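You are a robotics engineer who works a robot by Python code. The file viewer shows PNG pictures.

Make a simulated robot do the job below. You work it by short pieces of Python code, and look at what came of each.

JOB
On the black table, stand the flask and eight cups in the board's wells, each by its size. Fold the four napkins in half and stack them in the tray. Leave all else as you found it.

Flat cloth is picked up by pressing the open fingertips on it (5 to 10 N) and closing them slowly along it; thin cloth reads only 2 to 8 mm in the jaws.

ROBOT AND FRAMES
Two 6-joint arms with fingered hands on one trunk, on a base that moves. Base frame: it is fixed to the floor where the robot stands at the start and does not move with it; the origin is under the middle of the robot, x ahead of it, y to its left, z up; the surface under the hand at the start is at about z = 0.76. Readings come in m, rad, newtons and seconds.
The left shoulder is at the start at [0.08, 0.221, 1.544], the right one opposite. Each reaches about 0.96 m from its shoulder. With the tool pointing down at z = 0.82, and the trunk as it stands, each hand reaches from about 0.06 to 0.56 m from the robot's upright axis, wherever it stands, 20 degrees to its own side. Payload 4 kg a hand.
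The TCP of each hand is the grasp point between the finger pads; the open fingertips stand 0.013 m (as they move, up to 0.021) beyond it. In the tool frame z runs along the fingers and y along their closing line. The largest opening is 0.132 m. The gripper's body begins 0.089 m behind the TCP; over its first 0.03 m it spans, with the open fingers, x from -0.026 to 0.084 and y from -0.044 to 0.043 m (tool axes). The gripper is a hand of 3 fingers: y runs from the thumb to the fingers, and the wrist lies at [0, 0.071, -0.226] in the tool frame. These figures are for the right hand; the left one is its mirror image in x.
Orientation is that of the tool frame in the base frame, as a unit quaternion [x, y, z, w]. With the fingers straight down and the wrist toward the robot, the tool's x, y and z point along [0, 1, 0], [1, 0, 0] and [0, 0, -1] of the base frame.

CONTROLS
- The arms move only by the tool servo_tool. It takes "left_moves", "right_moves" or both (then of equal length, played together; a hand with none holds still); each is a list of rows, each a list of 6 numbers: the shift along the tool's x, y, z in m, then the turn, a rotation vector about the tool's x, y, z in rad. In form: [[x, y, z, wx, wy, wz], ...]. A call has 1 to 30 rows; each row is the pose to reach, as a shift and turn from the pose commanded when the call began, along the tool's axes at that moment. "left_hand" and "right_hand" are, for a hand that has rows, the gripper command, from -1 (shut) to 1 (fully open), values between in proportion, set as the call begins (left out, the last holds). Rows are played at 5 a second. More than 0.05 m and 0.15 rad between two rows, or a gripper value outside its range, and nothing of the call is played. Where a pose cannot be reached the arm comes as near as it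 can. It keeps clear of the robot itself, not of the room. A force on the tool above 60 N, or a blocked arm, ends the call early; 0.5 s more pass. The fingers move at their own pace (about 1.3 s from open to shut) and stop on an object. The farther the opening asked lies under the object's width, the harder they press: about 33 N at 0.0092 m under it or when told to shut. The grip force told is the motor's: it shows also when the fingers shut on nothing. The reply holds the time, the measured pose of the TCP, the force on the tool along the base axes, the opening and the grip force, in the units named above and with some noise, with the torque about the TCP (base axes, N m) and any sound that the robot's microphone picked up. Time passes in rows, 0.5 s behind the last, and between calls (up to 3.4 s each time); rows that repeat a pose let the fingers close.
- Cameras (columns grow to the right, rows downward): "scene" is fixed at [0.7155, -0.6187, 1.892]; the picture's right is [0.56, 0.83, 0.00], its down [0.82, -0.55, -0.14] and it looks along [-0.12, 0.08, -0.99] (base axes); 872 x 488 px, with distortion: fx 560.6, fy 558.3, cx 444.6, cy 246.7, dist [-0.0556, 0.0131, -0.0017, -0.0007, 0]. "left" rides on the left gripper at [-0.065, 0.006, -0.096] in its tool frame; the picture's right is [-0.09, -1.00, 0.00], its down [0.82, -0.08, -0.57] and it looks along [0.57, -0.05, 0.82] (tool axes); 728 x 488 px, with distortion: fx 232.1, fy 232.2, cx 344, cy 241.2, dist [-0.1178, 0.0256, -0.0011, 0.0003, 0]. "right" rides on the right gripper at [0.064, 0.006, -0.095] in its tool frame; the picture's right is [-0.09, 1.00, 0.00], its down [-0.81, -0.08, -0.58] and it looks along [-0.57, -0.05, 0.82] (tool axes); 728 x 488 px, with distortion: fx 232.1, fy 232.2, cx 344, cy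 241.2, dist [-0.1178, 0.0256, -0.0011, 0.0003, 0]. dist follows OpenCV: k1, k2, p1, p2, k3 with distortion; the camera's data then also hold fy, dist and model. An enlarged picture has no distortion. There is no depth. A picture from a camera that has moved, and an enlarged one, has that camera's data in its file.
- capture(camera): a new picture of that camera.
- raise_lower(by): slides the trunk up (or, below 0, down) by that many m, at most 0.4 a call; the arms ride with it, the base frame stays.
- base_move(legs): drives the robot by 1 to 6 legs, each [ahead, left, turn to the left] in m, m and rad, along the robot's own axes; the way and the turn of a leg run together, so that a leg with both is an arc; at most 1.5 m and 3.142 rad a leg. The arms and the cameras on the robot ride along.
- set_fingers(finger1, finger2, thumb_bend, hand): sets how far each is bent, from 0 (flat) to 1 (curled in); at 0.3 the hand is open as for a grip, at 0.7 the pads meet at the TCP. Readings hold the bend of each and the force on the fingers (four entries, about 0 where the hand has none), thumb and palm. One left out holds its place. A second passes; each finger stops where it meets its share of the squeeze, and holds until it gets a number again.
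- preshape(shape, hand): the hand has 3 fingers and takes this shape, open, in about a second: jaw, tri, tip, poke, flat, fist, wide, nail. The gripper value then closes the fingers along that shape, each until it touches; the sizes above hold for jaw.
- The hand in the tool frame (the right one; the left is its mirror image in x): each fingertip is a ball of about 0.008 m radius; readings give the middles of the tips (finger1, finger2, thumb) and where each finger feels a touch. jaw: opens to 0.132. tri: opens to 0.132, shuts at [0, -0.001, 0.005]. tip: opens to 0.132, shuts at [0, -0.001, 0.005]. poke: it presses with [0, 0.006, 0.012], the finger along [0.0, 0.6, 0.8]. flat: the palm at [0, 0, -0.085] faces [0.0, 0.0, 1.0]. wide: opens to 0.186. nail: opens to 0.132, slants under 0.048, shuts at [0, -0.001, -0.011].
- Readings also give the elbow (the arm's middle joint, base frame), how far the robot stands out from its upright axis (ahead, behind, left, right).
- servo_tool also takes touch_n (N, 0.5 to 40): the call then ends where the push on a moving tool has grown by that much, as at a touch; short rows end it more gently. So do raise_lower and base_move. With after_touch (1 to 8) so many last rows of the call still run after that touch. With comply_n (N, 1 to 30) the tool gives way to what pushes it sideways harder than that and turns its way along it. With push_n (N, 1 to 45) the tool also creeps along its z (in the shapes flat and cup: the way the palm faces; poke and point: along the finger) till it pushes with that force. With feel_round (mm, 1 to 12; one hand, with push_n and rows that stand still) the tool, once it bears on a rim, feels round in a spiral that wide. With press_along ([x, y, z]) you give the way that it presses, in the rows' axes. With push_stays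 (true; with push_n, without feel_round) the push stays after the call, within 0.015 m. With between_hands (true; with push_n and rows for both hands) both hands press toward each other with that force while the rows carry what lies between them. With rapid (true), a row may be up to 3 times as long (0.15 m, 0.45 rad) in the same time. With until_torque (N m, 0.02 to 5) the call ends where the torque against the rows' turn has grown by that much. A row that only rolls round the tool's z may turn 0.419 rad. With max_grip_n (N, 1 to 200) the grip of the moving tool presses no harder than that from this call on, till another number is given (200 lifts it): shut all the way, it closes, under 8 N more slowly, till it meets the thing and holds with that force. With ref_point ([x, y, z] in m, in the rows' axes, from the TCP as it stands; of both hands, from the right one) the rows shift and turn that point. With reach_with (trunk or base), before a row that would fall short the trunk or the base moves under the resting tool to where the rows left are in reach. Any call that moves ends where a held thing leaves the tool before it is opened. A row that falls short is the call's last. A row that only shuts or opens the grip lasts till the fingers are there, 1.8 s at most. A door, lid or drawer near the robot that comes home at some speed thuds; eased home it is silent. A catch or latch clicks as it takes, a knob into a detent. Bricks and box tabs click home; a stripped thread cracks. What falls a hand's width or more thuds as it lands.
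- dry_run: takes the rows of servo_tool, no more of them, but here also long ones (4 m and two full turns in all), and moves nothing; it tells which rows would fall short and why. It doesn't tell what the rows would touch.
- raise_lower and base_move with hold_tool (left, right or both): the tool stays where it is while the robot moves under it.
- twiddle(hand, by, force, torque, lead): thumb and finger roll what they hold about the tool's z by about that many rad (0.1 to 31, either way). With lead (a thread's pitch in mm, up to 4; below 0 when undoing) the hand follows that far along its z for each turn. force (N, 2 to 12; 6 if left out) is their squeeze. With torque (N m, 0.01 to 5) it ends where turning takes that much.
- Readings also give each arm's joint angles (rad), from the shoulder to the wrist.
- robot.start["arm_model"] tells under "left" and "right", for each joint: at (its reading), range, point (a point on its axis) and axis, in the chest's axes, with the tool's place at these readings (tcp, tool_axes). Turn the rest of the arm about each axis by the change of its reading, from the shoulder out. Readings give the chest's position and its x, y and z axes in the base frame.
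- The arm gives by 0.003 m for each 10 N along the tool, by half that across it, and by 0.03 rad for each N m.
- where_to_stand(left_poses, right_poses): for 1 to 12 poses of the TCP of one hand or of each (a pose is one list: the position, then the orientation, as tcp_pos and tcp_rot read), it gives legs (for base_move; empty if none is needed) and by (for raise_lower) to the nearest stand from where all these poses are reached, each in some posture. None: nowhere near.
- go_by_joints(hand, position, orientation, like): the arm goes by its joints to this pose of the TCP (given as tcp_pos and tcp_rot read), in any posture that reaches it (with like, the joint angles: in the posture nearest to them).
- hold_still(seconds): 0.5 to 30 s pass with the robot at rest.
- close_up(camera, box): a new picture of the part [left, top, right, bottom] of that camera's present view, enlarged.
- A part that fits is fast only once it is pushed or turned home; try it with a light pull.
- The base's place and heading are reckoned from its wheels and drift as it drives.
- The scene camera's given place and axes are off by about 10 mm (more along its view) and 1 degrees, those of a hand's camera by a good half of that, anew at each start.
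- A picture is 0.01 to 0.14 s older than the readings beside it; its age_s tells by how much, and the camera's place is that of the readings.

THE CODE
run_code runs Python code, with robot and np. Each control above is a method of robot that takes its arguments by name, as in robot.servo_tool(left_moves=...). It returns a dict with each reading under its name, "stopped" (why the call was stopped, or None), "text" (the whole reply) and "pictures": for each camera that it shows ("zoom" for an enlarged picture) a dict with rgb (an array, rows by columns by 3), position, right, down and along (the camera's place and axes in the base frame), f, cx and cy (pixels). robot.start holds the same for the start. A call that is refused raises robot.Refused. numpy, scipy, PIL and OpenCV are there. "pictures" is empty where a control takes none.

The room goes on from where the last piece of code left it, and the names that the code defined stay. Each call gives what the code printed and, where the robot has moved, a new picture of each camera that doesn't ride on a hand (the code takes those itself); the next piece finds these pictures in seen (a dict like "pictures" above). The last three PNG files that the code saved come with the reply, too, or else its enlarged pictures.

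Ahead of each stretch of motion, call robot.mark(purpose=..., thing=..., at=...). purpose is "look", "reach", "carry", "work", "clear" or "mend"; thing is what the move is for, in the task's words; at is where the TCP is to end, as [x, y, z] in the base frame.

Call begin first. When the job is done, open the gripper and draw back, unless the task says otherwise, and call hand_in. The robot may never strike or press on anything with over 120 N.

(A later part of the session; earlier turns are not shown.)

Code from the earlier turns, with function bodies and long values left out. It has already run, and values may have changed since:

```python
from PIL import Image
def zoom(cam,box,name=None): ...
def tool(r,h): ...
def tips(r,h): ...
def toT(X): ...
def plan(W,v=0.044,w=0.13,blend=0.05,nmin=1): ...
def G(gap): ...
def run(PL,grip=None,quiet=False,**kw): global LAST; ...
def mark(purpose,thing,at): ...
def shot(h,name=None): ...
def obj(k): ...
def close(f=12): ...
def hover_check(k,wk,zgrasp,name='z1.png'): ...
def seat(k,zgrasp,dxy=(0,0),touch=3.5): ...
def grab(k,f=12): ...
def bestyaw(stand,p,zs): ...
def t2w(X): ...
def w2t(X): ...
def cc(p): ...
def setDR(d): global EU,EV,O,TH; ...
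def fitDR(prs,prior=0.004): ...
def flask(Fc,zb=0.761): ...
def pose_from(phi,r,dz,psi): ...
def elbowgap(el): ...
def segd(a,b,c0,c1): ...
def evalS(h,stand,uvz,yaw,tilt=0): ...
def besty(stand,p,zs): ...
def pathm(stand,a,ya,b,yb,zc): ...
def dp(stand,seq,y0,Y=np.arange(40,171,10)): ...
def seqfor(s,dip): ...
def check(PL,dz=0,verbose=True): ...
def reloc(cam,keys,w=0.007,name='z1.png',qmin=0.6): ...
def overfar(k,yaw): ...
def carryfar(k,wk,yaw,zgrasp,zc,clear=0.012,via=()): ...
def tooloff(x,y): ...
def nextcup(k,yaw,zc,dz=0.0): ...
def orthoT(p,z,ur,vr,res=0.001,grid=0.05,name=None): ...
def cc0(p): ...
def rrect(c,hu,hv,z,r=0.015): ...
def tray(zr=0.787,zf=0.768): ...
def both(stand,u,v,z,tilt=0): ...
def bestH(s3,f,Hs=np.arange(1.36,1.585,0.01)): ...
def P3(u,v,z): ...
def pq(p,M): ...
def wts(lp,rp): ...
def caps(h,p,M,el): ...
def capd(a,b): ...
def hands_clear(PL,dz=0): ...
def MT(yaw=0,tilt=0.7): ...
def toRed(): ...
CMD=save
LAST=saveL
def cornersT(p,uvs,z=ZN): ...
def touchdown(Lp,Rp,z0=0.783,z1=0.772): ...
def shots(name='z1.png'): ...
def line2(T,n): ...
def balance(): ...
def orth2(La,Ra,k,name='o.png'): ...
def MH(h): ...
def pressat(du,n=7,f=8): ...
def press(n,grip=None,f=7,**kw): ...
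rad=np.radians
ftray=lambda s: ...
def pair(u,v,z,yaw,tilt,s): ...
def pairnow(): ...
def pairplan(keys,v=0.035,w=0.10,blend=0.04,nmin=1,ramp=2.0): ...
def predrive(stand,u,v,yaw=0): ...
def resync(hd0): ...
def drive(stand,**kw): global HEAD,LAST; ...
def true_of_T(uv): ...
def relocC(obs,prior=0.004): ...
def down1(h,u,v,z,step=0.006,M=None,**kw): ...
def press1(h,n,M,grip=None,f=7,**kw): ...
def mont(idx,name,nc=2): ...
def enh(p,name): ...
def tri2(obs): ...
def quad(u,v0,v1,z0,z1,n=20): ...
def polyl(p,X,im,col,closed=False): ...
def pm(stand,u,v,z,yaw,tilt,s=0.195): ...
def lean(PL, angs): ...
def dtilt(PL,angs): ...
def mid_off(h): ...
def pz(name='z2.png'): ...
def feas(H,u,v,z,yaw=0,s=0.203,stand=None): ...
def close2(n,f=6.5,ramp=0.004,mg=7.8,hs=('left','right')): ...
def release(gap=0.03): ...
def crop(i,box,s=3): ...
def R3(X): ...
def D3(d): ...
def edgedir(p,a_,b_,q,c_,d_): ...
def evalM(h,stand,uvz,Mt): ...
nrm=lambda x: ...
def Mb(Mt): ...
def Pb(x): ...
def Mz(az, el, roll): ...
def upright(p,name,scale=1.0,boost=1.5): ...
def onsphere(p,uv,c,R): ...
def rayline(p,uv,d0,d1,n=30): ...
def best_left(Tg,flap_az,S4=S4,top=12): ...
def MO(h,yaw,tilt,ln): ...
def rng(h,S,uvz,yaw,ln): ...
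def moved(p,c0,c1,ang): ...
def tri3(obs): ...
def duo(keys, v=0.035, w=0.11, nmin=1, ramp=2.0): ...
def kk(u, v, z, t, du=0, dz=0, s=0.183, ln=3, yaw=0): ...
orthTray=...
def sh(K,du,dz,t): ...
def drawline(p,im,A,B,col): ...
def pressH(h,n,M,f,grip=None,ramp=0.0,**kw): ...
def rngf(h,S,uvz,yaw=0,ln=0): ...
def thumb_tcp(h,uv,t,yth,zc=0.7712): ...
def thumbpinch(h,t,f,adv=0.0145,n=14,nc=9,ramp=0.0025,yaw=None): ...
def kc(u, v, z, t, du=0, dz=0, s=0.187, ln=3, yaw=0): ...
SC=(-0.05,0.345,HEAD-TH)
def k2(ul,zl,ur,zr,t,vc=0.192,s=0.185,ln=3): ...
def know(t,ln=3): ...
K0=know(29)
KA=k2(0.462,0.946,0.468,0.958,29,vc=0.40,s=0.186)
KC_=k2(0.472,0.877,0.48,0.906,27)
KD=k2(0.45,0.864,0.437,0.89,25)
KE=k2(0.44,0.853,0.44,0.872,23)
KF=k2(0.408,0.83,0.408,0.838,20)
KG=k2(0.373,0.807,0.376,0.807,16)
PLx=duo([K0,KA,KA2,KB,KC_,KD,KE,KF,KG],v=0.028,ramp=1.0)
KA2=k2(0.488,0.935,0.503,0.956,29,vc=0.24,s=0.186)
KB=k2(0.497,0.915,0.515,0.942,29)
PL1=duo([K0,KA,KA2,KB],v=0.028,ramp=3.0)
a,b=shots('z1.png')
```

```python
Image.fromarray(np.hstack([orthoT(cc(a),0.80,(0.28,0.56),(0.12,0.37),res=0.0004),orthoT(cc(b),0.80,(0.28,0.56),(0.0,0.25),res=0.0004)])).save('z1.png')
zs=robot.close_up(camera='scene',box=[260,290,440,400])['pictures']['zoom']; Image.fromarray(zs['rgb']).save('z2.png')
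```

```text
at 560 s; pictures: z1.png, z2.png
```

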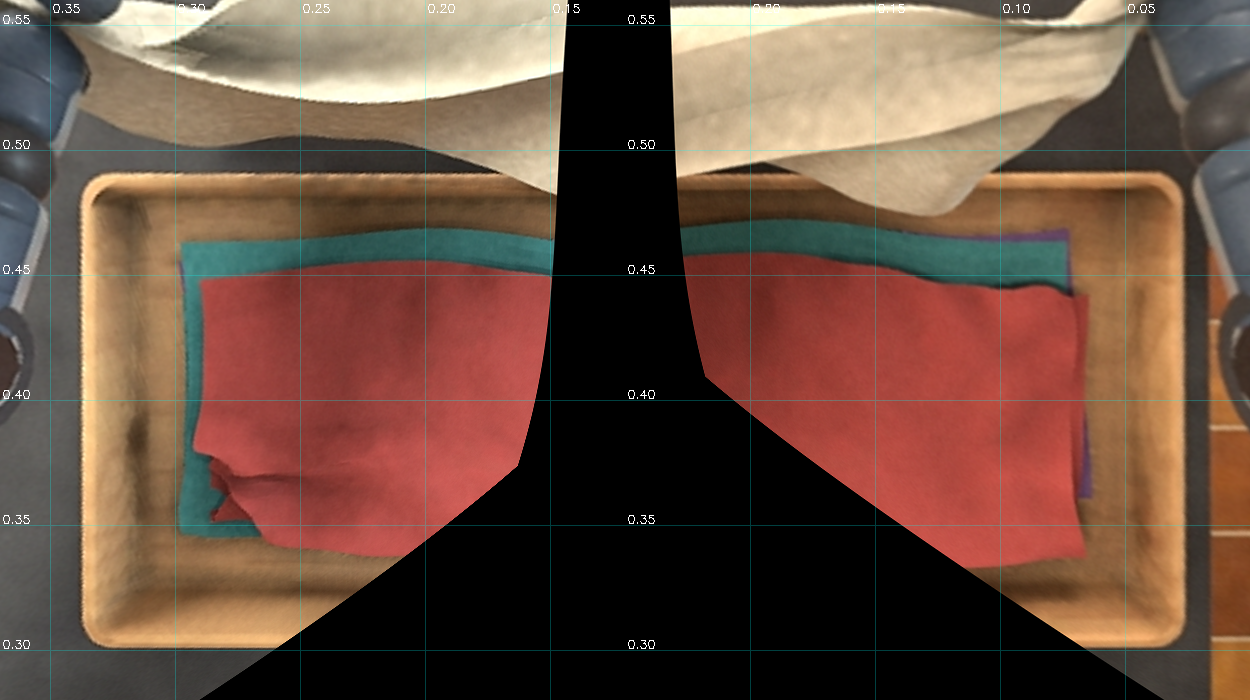

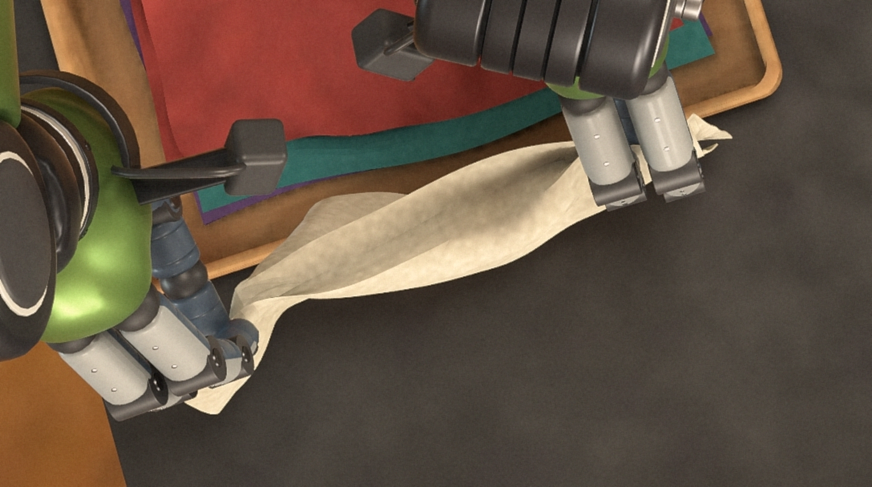

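```python
zs['cam']='scene'
l=zoom('left',[230,130,460,290]); l['cam']='left'; r_=zoom('right',[230,130,460,290]); r_['cam']='right'
for nm,obs in {'left corner A':[(cc(zs),(732,138)),(cc(l),(360,462))],'left corner B':[(cc(zs),(718,146)),(cc(l),(330,428))],'right corner':[(cc(zs),(215,414)),(cc(r_),(1038-728,462))]}.items():
    print(nm,tri3(obs))
for h in('left','right'): print(h,toT(tool(LAST,h)[0]))
```

```text
left corner A (array([0.5047, 0.3207, 0.8944]), [0.0034, 0.0034])
left corner B (array([0.5089, 0.3132, 0.8971]), [0.0003, 0.0003])
right corner (array([0.5283, 0.0917, 0.9468]), [0.0219, 0.0219])
left [0.4932 0.2807]
right [0.5181 0.0987]
at 560 s; pictures: 1074_zoom.png, 1075_zoom.png
```

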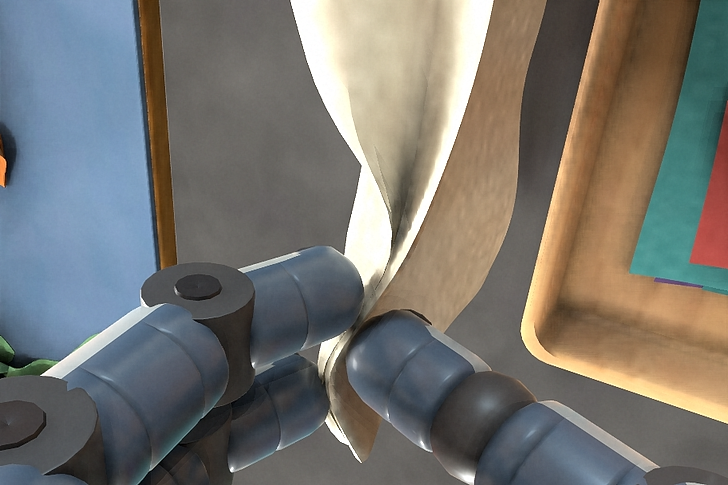

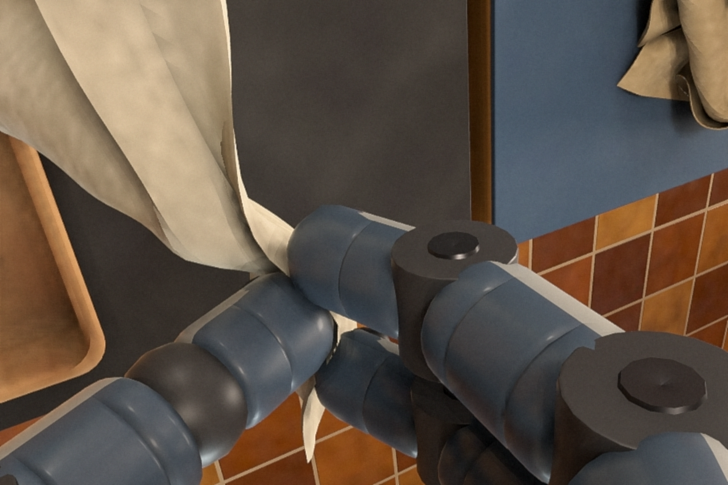

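```python
VC=0.181
Ks=[KB,k2(0.501,0.908,0.538,0.941,29,vc=0.186),k2(0.499,0.895,0.532,0.925,28.5,vc=0.183),k2(0.476,0.876,0.494,0.907,27,vc=VC),k2(0.446,0.86,0.456,0.892,25,vc=VC),k2(0.421,0.85,0.427,0.882,23,vc=VC)]
PL2=duo(Ks,v=0.014,ramp=2.0)
assert check(PL2) and hands_clear(PL2)
r=run(PL2)
a,b=shots('z1.png'); orthTray(a,b,0.775,'z2.png'); z=zoom('scene',[270,240,445,370],'z3.png')
```

```text
spacing [0.186 0.187 0.188 0.187 0.187 0.187 0.187 0.186 0.186 0.186 0.186 0.186 0.186]
left rows 13 margins [1.05 1.57 0.74 2.66 0.41 2.45] dmax 0.692 dq 0.07 elbowgap 0.193 flask 0.157
right rows 13 margins [1.47 1.06 0.9  2.84 0.09 2.78] dmax 0.568 dq 0.04 elbowgap 0.110 flask 0.235
hand-hand 0.032  hand-flask 0.171  zmin 0.848 vmax 0.282
t=562.8 stop=None chest z 1.534
 left p=[ 0.5722 -0.6941  0.8466] err(mm)=[ 1.2 -2.7 -1.1] rot=[ 0.005 -0.007 -0.001] F=[-2.0, -0.4, -2.0] gap=0.0068 grip=7.9
 right p=[ 0.5332 -0.8722  0.8813] err(mm)=[-0.4 -2.  -1.9] rot=[ 0.009 -0.005  0.003] F=[0.9, 1.4, 2.5] gap=0.0000 grip=8.2
  >> left joints allow a turn about the tool's z of: [3.665, -2.094] | right joints allow a turn about the tool's z of: [3.142, -2.618]
at 563 s; pictures: scene, z1.png, z2.png, z3.png
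```

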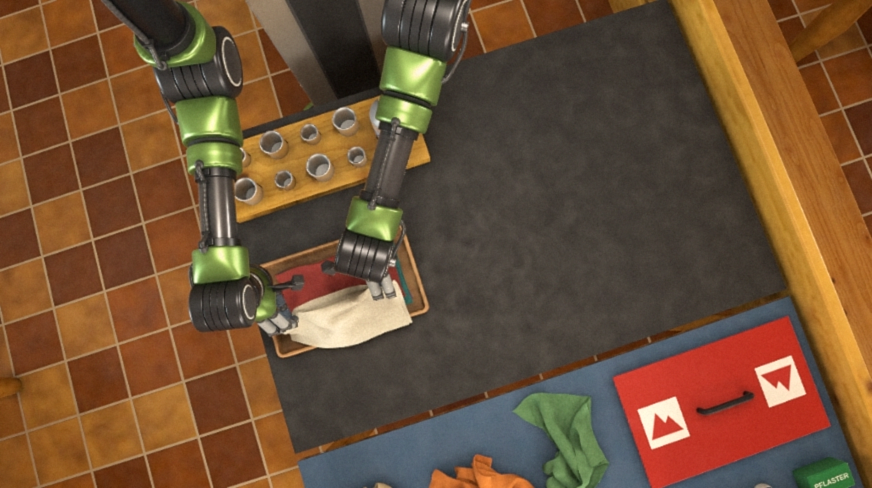

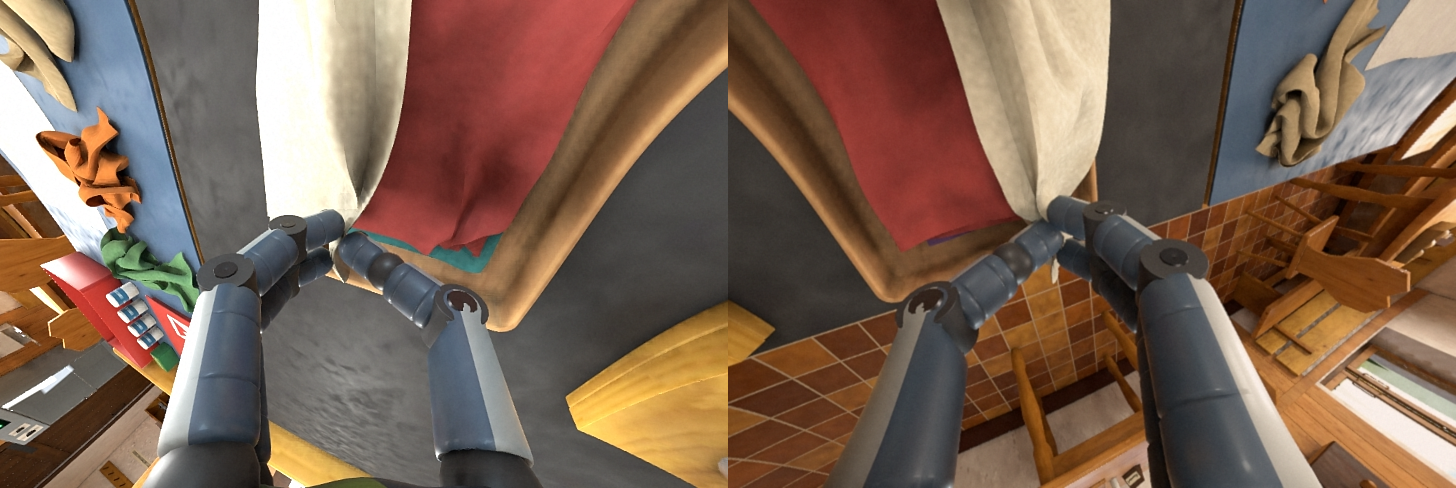

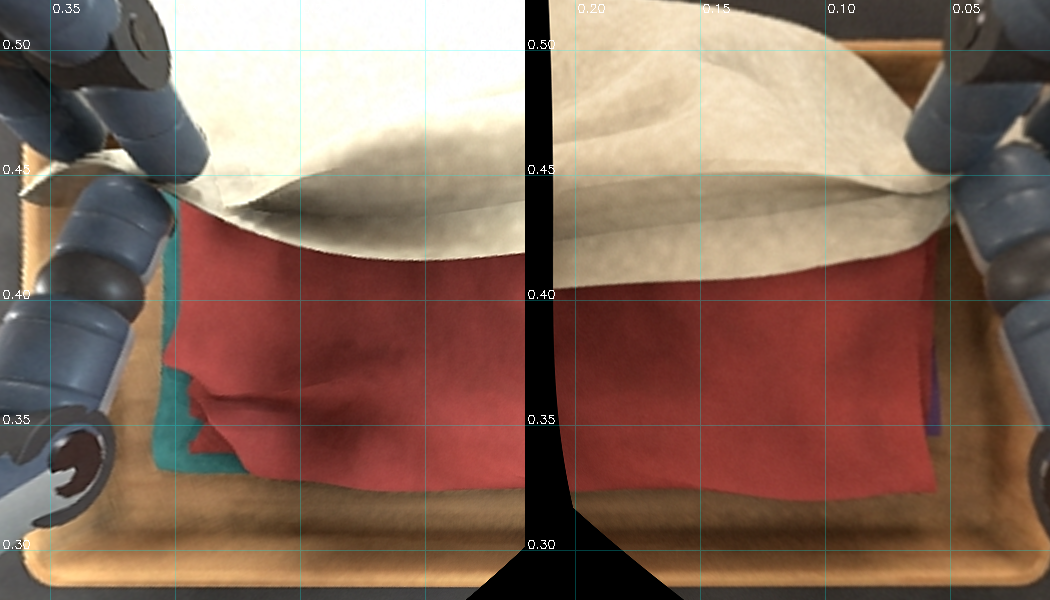

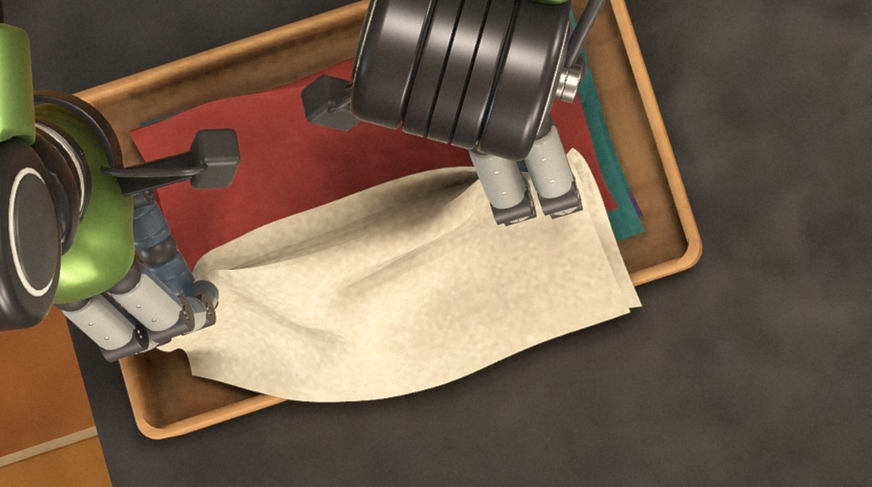

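```python
zs=zoom('scene',[265,290,365,360],'z1.png'); zs['cam']='scene'
r_=zoom('right',[230,80,460,300],'z2.png')
z['cam']='scene'
Image.fromarray(orthoT(cc(z),0.80,(0.28,0.54),(0.0,0.37),res=0.0004)).save('z3.png')
```

```text
at 563 s; pictures: z1.png, z2.png, z3.png
```

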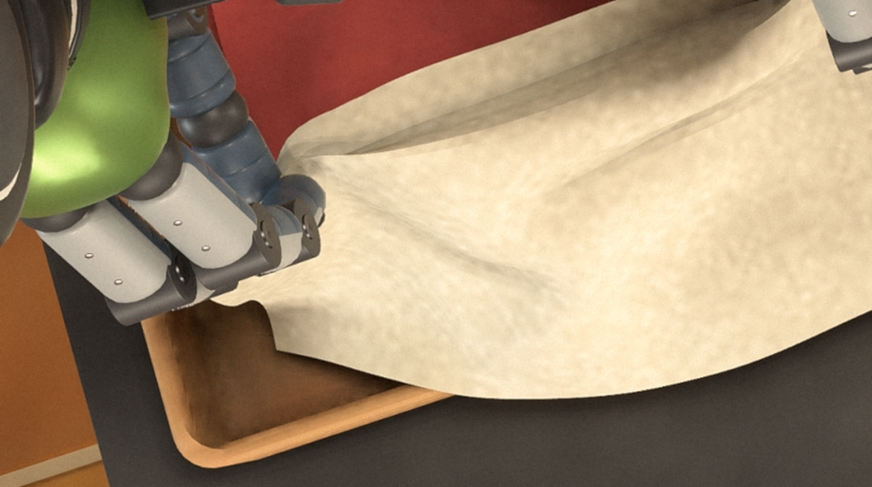

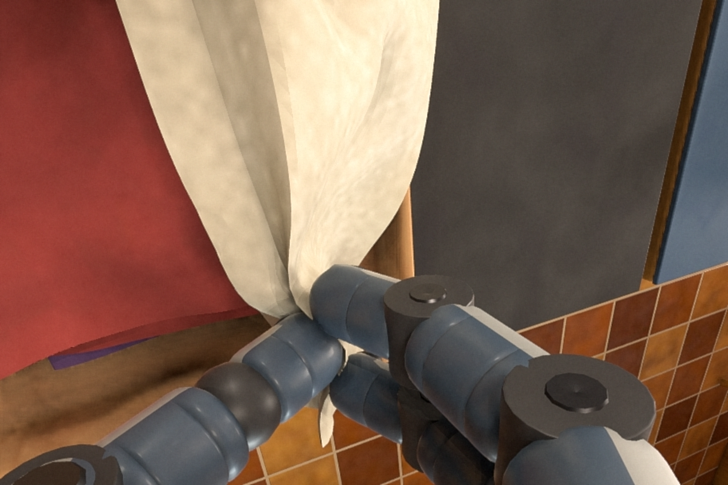

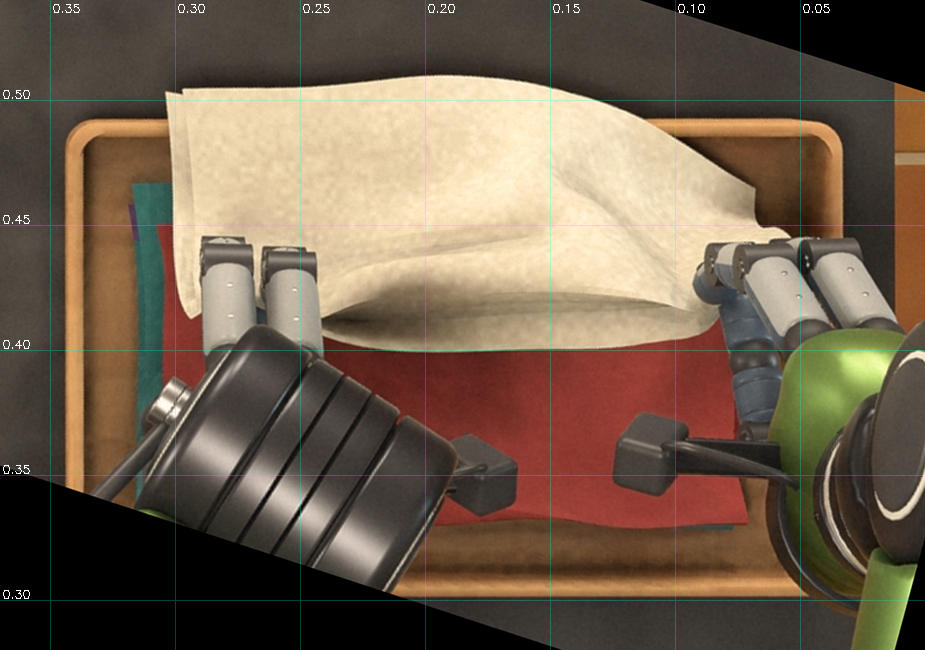

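```python
Ks=[Ks[-1],k2(0.399,0.835,0.409,0.855,20.5,vc=VC+0.001),k2(0.377,0.819,0.387,0.827,18,vc=VC+0.002),k2(0.361,0.808,0.368,0.807,16,vc=VC+0.002)]
PL3=duo(Ks,v=0.012,ramp=2.0)
assert check(PL3) and hands_clear(PL3)
r=run(PL3)
a,b=shots('z1.png'); orthTray(a,b,0.778,'z2.png'); z=zoom('scene',[270,240,445,370],'z3.png'); z['cam']='scene'
```

```text
spacing [0.186 0.186 0.186 0.186 0.186 0.186 0.186 0.186 0.186 0.186]
left rows 10 margins [1.02 1.54 0.78 2.58 0.47 2.45] dmax 0.688 dq 0.01 elbowgap 0.181 flask 0.129
right rows 10 margins [1.45 1.03 0.91 2.82 0.14 2.77] dmax 0.583 dq 0.02 elbowgap 0.098 flask 0.227
hand-hand 0.025  hand-flask 0.141  zmin 0.806 vmax 0.275
t=565.5 stop=None chest z 1.534
 left p=[ 0.5156 -0.6734  0.8045] err(mm)=[ 1.5 -2.2 -1.8] rot=[ 0.003 -0.001 -0.002] F=[-1.8, -0.1, -1.9] gap=0.0068 grip=7.3
 right p=[ 0.4768 -0.8551  0.806 ] err(mm)=[-0.5 -2.  -1.8] rot=[0.006 0.001 0.001] F=[1.0, 2.2, 2.3] gap=0.0000 grip=8.4
  >> left joints allow a turn about the tool's z of: [3.665, -2.094] | right joints allow a turn about the tool's z of: [3.142, -2.269]
at 566 s; pictures: scene, z1.png, z2.png, z3.png
```

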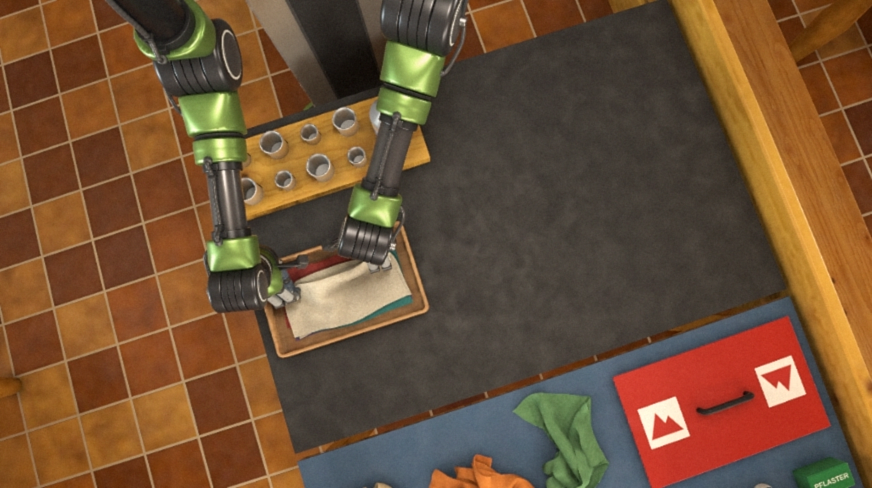

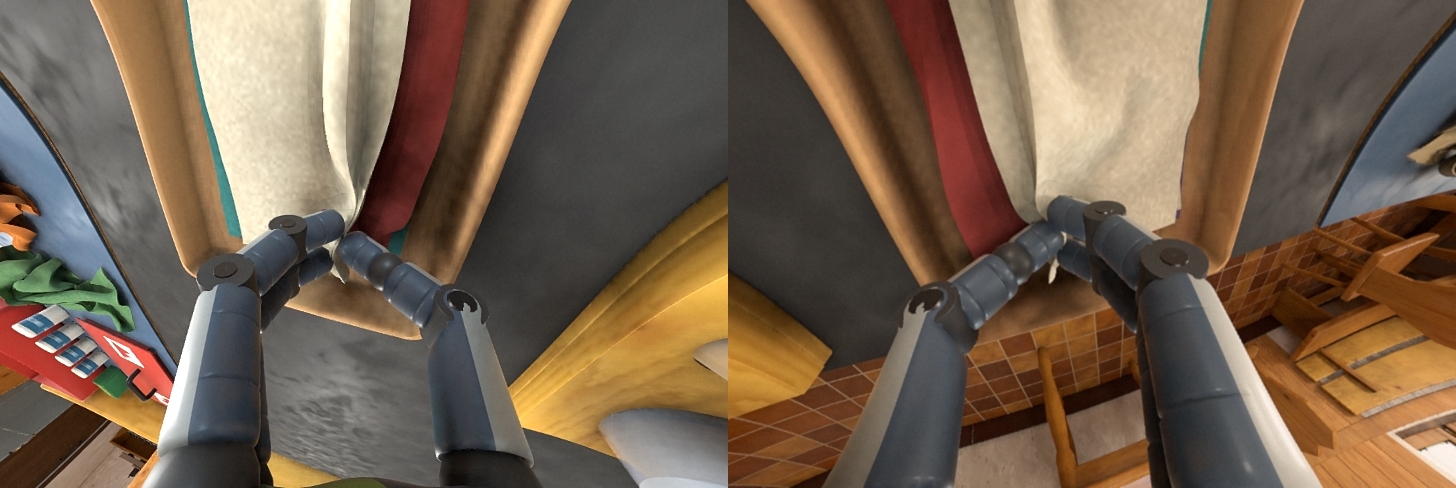

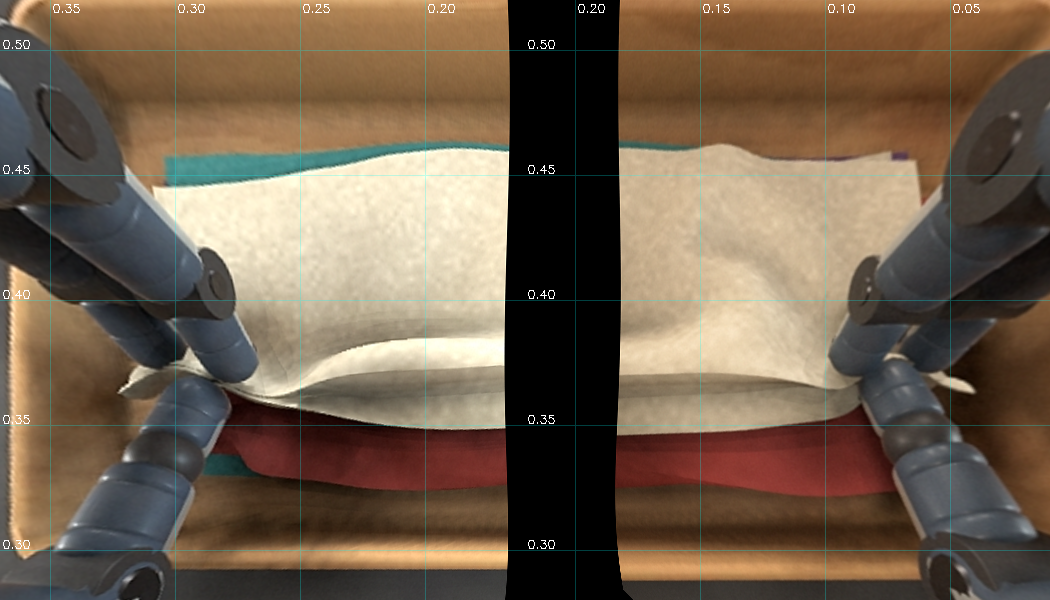

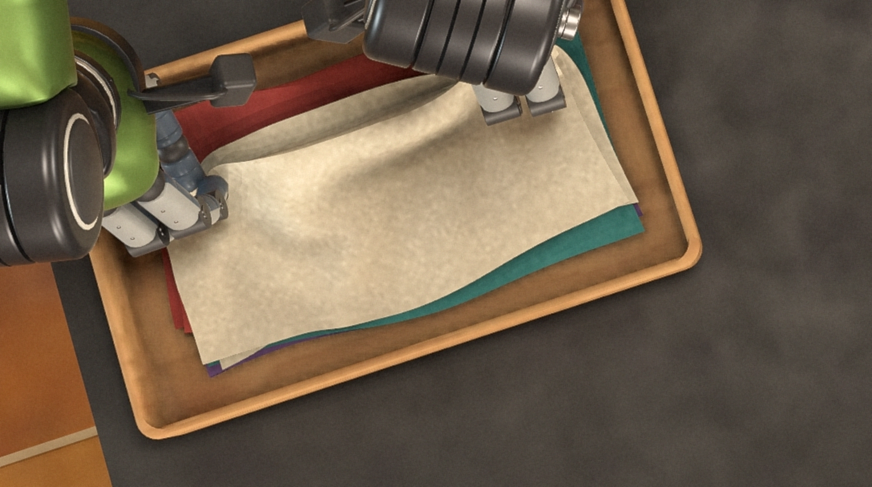

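```python
K=Ks[-1]
def rowsK(KK):
    return {'left':[(Pb(np.array(y[:3])),Mb(MO('left',*y[3:6]))) for y in KK],'right':[(Pb(np.array(y[6:9])),Mb(MO('right',*y[9:]))) for y in KK]}
KK=[sh(K,-0.001,-0.001,16),sh(K,-0.002,-0.002,16),sh(K,-0.005,0.003,16),sh(K,-0.012,0.016,17),sh(K,-0.012,0.036,19),sh(K,-0.004,0.058,22),sh(K,0.002,0.072,24)]
PL4=rowsK(KK)
assert check(PL4) and hands_clear(PL4)
mark('clear','cream napkin',PL4['right'][-1][0])
r=run(PL4,grip={'left':G(0.036),'right':G(0.036)})
a,b=shots('z1.png'); orthTray(a,b,0.78,'z2.png'); z=zoom('scene',[270,240,445,370],'z3.png'); z['cam']='scene'
```

```text
left rows 7 margins [0.98 1.37 0.78 2.58 0.32 2.34] dmax 0.689 dq 0.13 elbowgap 0.143 flask 0.120
right rows 7 margins [1.43 0.91 0.77 2.81 0.18 2.74] dmax 0.584 dq 0.09 elbowgap 0.053 flask 0.227
hand-hand 0.025  hand-flask 0.133  zmin 0.804 vmax 0.275
t=567.6 stop=None chest z 1.534
 left p=[ 0.5171 -0.6738  0.8771] err(mm)=[ 1.  -2.  -1.2] rot=[ 0.003 -0.002  0.   ] F=[-1.8, 0.2, -2.5] gap=0.0371 grip=0.1
 right p=[ 0.4785 -0.8555  0.8786] err(mm)=[-0.7 -1.9 -1.2] rot=[0.006 0.002 0.002] F=[0.4, 1.3, 1.4] gap=0.0361 grip=0.1
  >> left joints allow a turn about the tool's z of: [3.665, -2.094] | right joints allow a turn about the tool's z of: [2.094, -2.094]
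at 568 s; pictures: scene, z1.png, z2.png, z3.png
```

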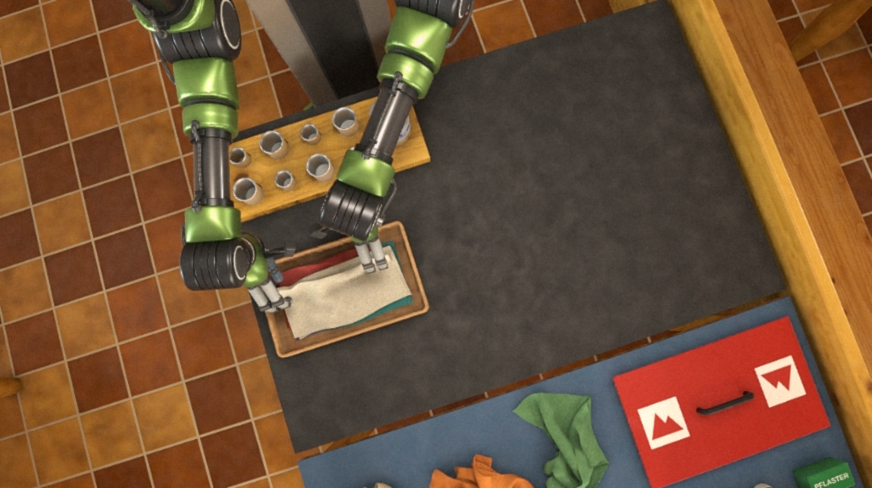

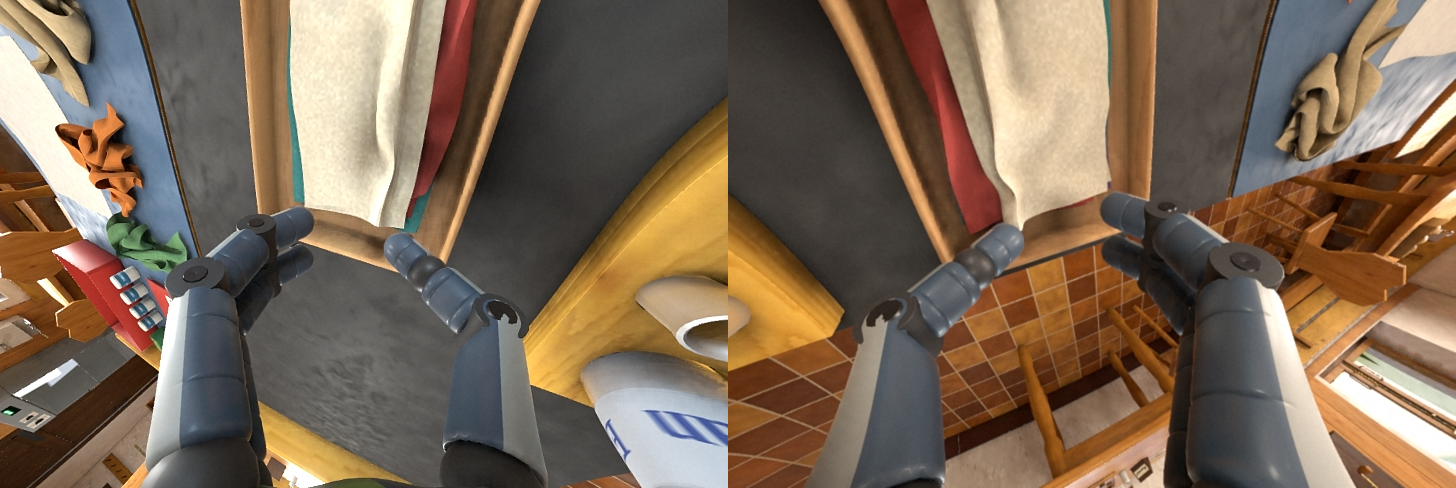

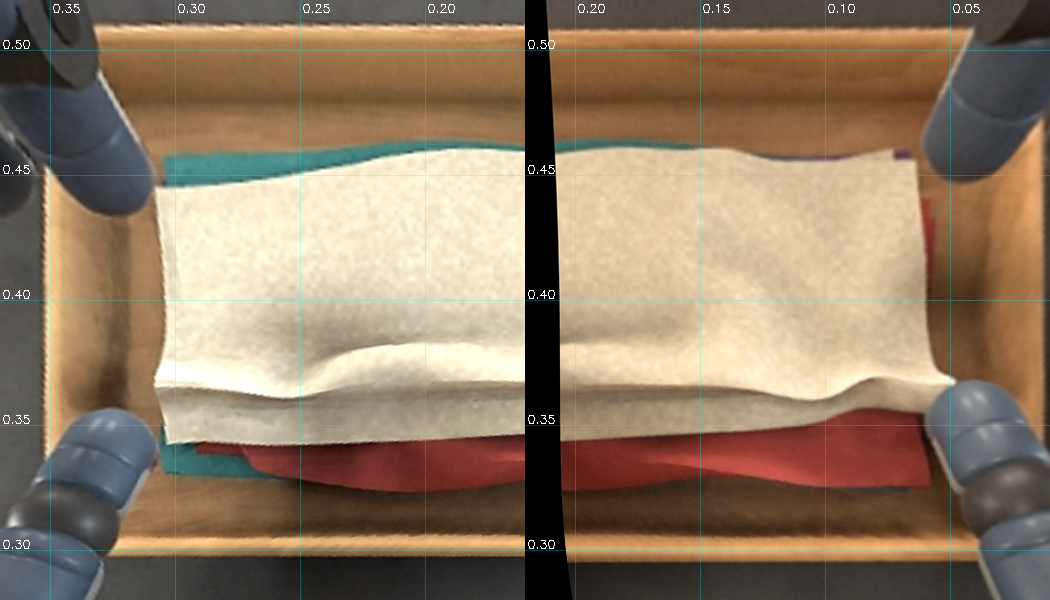

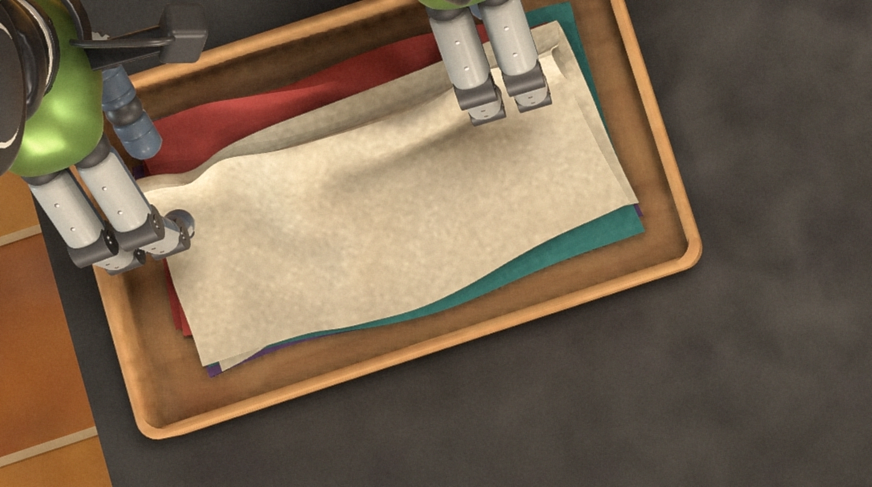

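```python
l=zoom('left',[270,100,470,260],'z1.png'); l['cam']='left'
r_=zoom('right',[200,100,400,260],'z2.png'); r_['cam']='right'
zs=zoom('scene',[275,235,420,345],'z3.png'); zs['cam']='scene'
```

```text
at 568 s; pictures: z1.png, z2.png, z3.png
```

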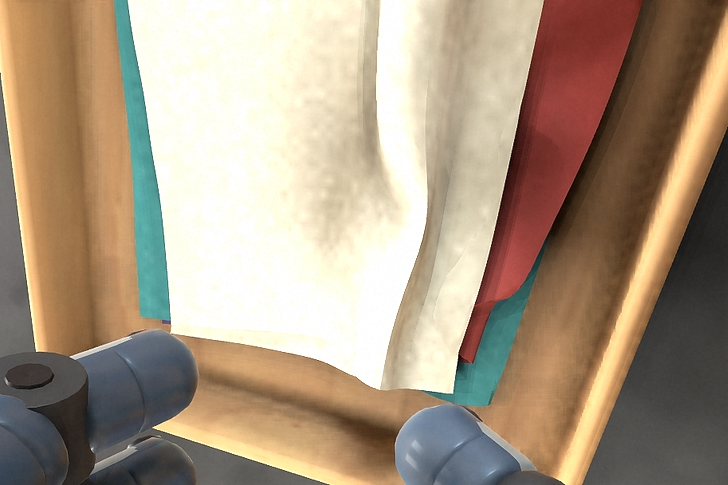

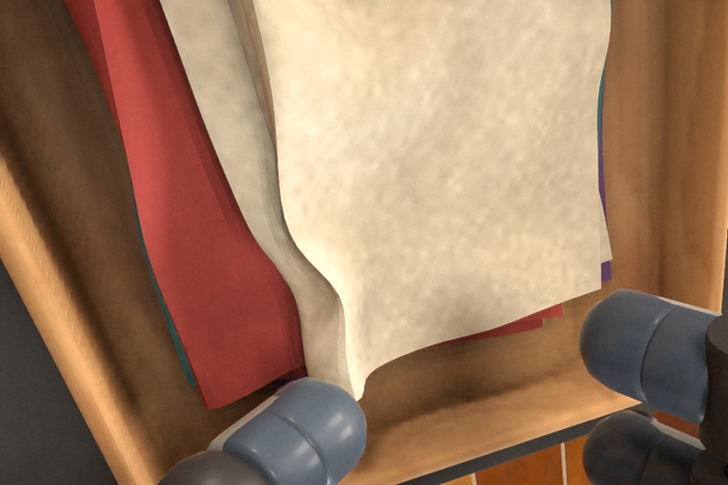

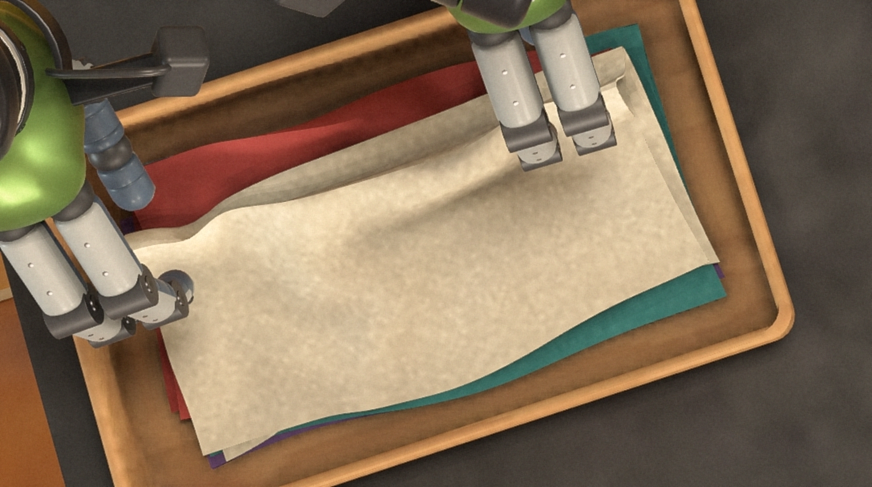

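```python
for nm,obs in {'L far corner low':[(cc(zs),(719,263)),(cc(l),(171,334))],'L near crease end':[(cc(zs),(622,46)),(cc(l),(453,393))],'L ridge end':[(cc(zs),(616,85)),(cc(l),(380,389))],
 'R upper corner':[(cc(zs),(204,456)),(cc(r_),(601,289))],'R lower corner':[(cc(zs),(226,462)),(cc(r_),(611,260))],'R ridge kink':[(cc(zs),(226,210)),(cc(r_),(288,235))],'R ridge kink2':[(cc(zs),(188,238)),(cc(r_),(340,295))],
 'red R fold end':[(cc(zs),(112,175)),(cc(r_),(208,408))],'teal L near':[(cc(zs),(638,24)),(cc(l),(490,405))]}.items():
    print(nm,tri3(obs))
ims=[]
for zz in (0.79,0.80,0.81):
    ims.append(np.hstack([orthoT(cc(zs),zz,(0.31,0.41),(0.04,0.33),res=0.0005),orthoT(cc(a),zz,(0.31,0.41),(0.15,0.33),res=0.0005),orthoT(cc(b),zz,(0.31,0.41),(0.04,0.22),res=0.0005)]))
Image.fromarray(np.vstack(ims)).save('z1.png')
```

```text
L far corner low (array([0.4504, 0.3158, 0.7689]), [0.0012, 0.0012])
L near crease end (array([0.3415, 0.3045, 0.778 ]), [0.0005, 0.0005])
L ridge end (array([0.361 , 0.2983, 0.7996]), [0.0001, 0.0001])
R upper corner (array([0.4601, 0.0642, 0.774 ]), [0.0034, 0.0034])
R lower corner (array([0.4659, 0.0724, 0.7712]), [0.0032, 0.0032])
R ridge kink (array([0.3591, 0.1077, 0.7903]), [0.0042, 0.0042])
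R ridge kink2 (array([0.3672, 0.0931, 0.8052]), [0.0028, 0.0028])
red R fold end (array([0.3295, 0.0709, 0.8066]), [0.0009, 0.0009])
teal L near (array([0.3304, 0.3137, 0.7607]), [0.0, 0.0])
at 568 s; pictures: z1.png
```

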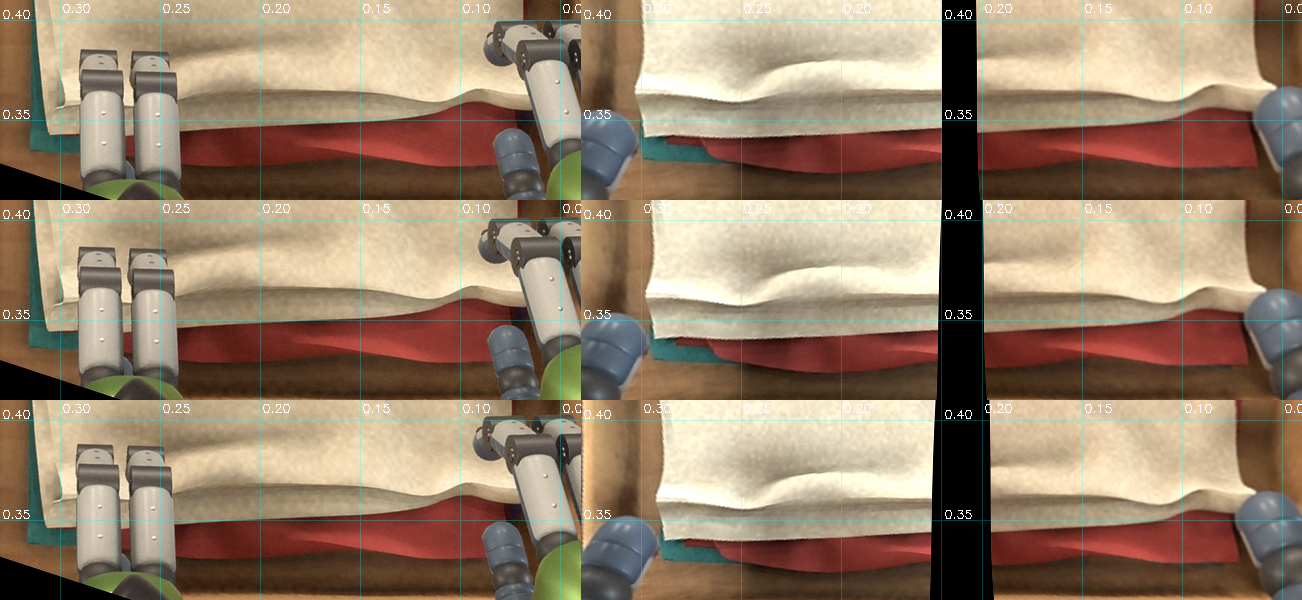

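```python
S4=(SC[0],SC[1],SC[2],1.534); print(SC)
for yaw in (-90,-84,-75):
    print(yaw,[evalM('right',S4,p,MO('right',yaw,0,0)) for p in [(0.40,0.184,0.83),(0.355,0.184,0.785)]])
for t in (0,5,10,16):
    for ln in (3,12):
        print(t,ln,evalM('left',S4,(0.361,0.26,0.79),MO('left',0,t,ln)),evalM('right',S4,(0.363,0.105,0.79),MO('right',0,t,ln)))
print(LAST['right_fingertips'],LAST['left_fingertips'])
```

```text
(-0.05, 0.345, np.float64(0.2113864052778948))
-90 [(0.52, array([ 0.32, -0.09,  0.  ,  1.47,  0.7 , -1.49,  1.37])), (0.61, array([ 0.33, -0.17,  0.  ,  1.4 ,  0.71, -1.39,  1.26]))]
-84 [(0.45, array([ 0.31, -0.08,  0.  ,  1.45,  0.68, -1.55,  1.29])), (0.55, array([ 0.33, -0.15,  0.  ,  1.39,  0.69, -1.45,  1.19]))]
-75 [(0.36, array([ 0.3 , -0.05,  0.  ,  1.42,  0.65, -1.64,  1.18])), (0.47, array([ 0.32, -0.12,  0.  ,  1.36,  0.65, -1.54,  1.08]))]
0 3 (-1, None) (0.07, array([ 0.36,  0.05,  0.  ,  1.19, -0.06, -1.94, -0.17]))
0 12 (-1, None) (0.06, array([ 0.45,  0.07,  0.  ,  1.15,  0.  , -1.95, -0.32]))
5 3 (-1, None) (0.13, array([ 0.37, -0.01,  0.  ,  1.28, -0.05, -1.88, -0.18]))
5 12 (-1, None) (0.12, array([ 0.47,  0.01,  0.  ,  1.24,  0.01, -1.89, -0.34]))
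10 3 (-1, None) (0.2, array([ 0.38, -0.07,  0.  ,  1.36, -0.04, -1.81, -0.19]))
10 12 (0.05, array([-0.79,  0.54,  0.  ,  0.46,  0.43, -1.4 ,  0.33])) (0.18, array([ 0.48, -0.05,  0.  ,  1.31,  0.02, -1.82, -0.36]))
16 3 (0.08, array([-0.88,  0.51,  0.  ,  0.55,  0.29, -1.38,  0.54])) (0.3, array([ 0.39, -0.14,  0.  ,  1.43, -0.03, -1.71, -0.2 ]))
16 12 (0.17, array([-0.82,  0.42,  0.  ,  0.7 ,  0.38, -1.4 ,  0.39])) (0.27, array([ 0.5 , -0.11,  0.  ,  1.38,  0.03, -1.73, -0.39]))
[[0.0119, 0.0266, 0.0049], [-0.0127, 0.0264, 0.005], [0.0, -0.0263, 0.0045]] [[-0.0122, 0.0268, 0.0051], [0.0117, 0.0258, 0.0048], [0.0, -0.0261, 0.0043]]
at 568 s; pictures: none, as the robot has not moved
```

```python
MS=Mb(MO('right',-82,0,0))
W={'right':[(P3(0.405,0.16,0.872),Mb(MO('right',-60,6,1))),(P3(0.409,0.183,0.835),MS),(P3(0.406,0.183,0.809),MS)],
   'left':[(P3(0.39,0.42,0.95),Mb(MO('left',0,30,3))),(P3(0.42,0.66,1.0),Mb(MO('left',10,35,0)))]}
PL5=plan(W,v=0.04,w=0.135,blend=0.04)
print(check(PL5),hands_clear(PL5))
for p,M in PL5['right']: print(np.round([*toT(p),p[2]],3), 'tips z',[round(float((p+M@[x,y,0.005])[2]),3) for x,y in((0.012,0.06),(0,-0.06))])
```

```text
right rows 14 margins [1.44 0.92 0.78 2.18 0.08 1.74] dmax 0.610 dq 0.16 elbowgap 0.057 flask 0.227
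left rows 14 margins [1.   1.13 0.7  2.66 0.04 2.36] dmax 0.615 dq 0.10 elbowgap 0.127 flask 0.130
hand-hand 0.033  hand-flask 0.132  zmin 0.809 vmax 0.660
True True
[0.374 0.093 0.88 ] tips z [0.899, 0.851]
[0.377 0.1   0.879] tips z [0.897, 0.852]
[0.381 0.108 0.878] tips z [0.894, 0.853]
[0.385 0.116 0.877] tips z [0.891, 0.854]
[0.389 0.124 0.876] tips z [0.888, 0.856]
[0.392 0.133 0.875] tips z [0.884, 0.857]
[0.396 0.141 0.874] tips z [0.881, 0.858]
[0.399 0.148 0.873] tips z [0.877, 0.859]
[0.402 0.155 0.87 ] tips z [0.872, 0.858]
[0.405 0.164 0.863] tips z [0.864, 0.853]
[0.407 0.172 0.853] tips z [0.851, 0.845]
[0.408 0.179 0.841] tips z [0.837, 0.835]
[0.408 0.183 0.822] tips z [0.817, 0.817]
[0.406 0.183 0.809] tips z [0.804, 0.804]
at 568 s; pictures: scene
```

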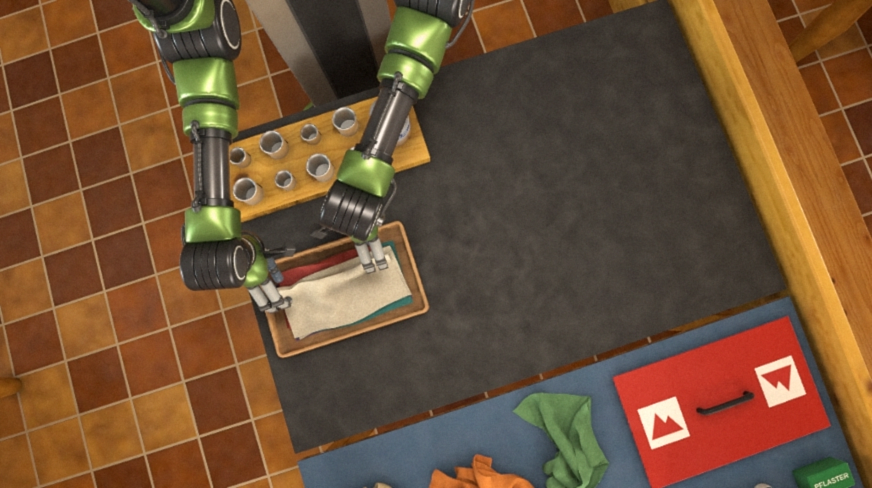

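```python
mark('reach','fold of the cream napkin',PL5['right'][-1][0])
r=run(PL5,grip={'left':1.0,'right':G(0.104)})
b=shot('right','z1.png'); z=zoom('scene',[270,240,445,370],'z3.png')
print([np.round([*toT(t),t[2]],3) for t in tips(LAST,'right')])
```

```text
t=571.5 stop=None chest z 1.534
 right p=[ 0.5364 -0.7752  0.8077] err(mm)=[-0.5 -1.  -1.3] rot=[ 0.008  0.001 -0.001] F=[-0.2, 1.1, 0.5] gap=0.1045 grip=0.0
 left p=[ 0.6849 -0.3224  0.9998] err(mm)=[ 0.7 -2.1 -0.2] rot=[-0.001 -0.002 -0.   ] F=[-3.1, 0.6, -1.7] gap=0.1313 grip=0.0
  >> left joints allow a turn about the tool's z of: [2.793, -2.967] | right joints allow a turn about the tool's z of: [1.396, -4.538]
[array([0.425, 0.124, 0.802]), array([0.402, 0.121, 0.802]), array([0.397, 0.242, 0.803])]
at 572 s; pictures: scene, z1.png, z3.png
```

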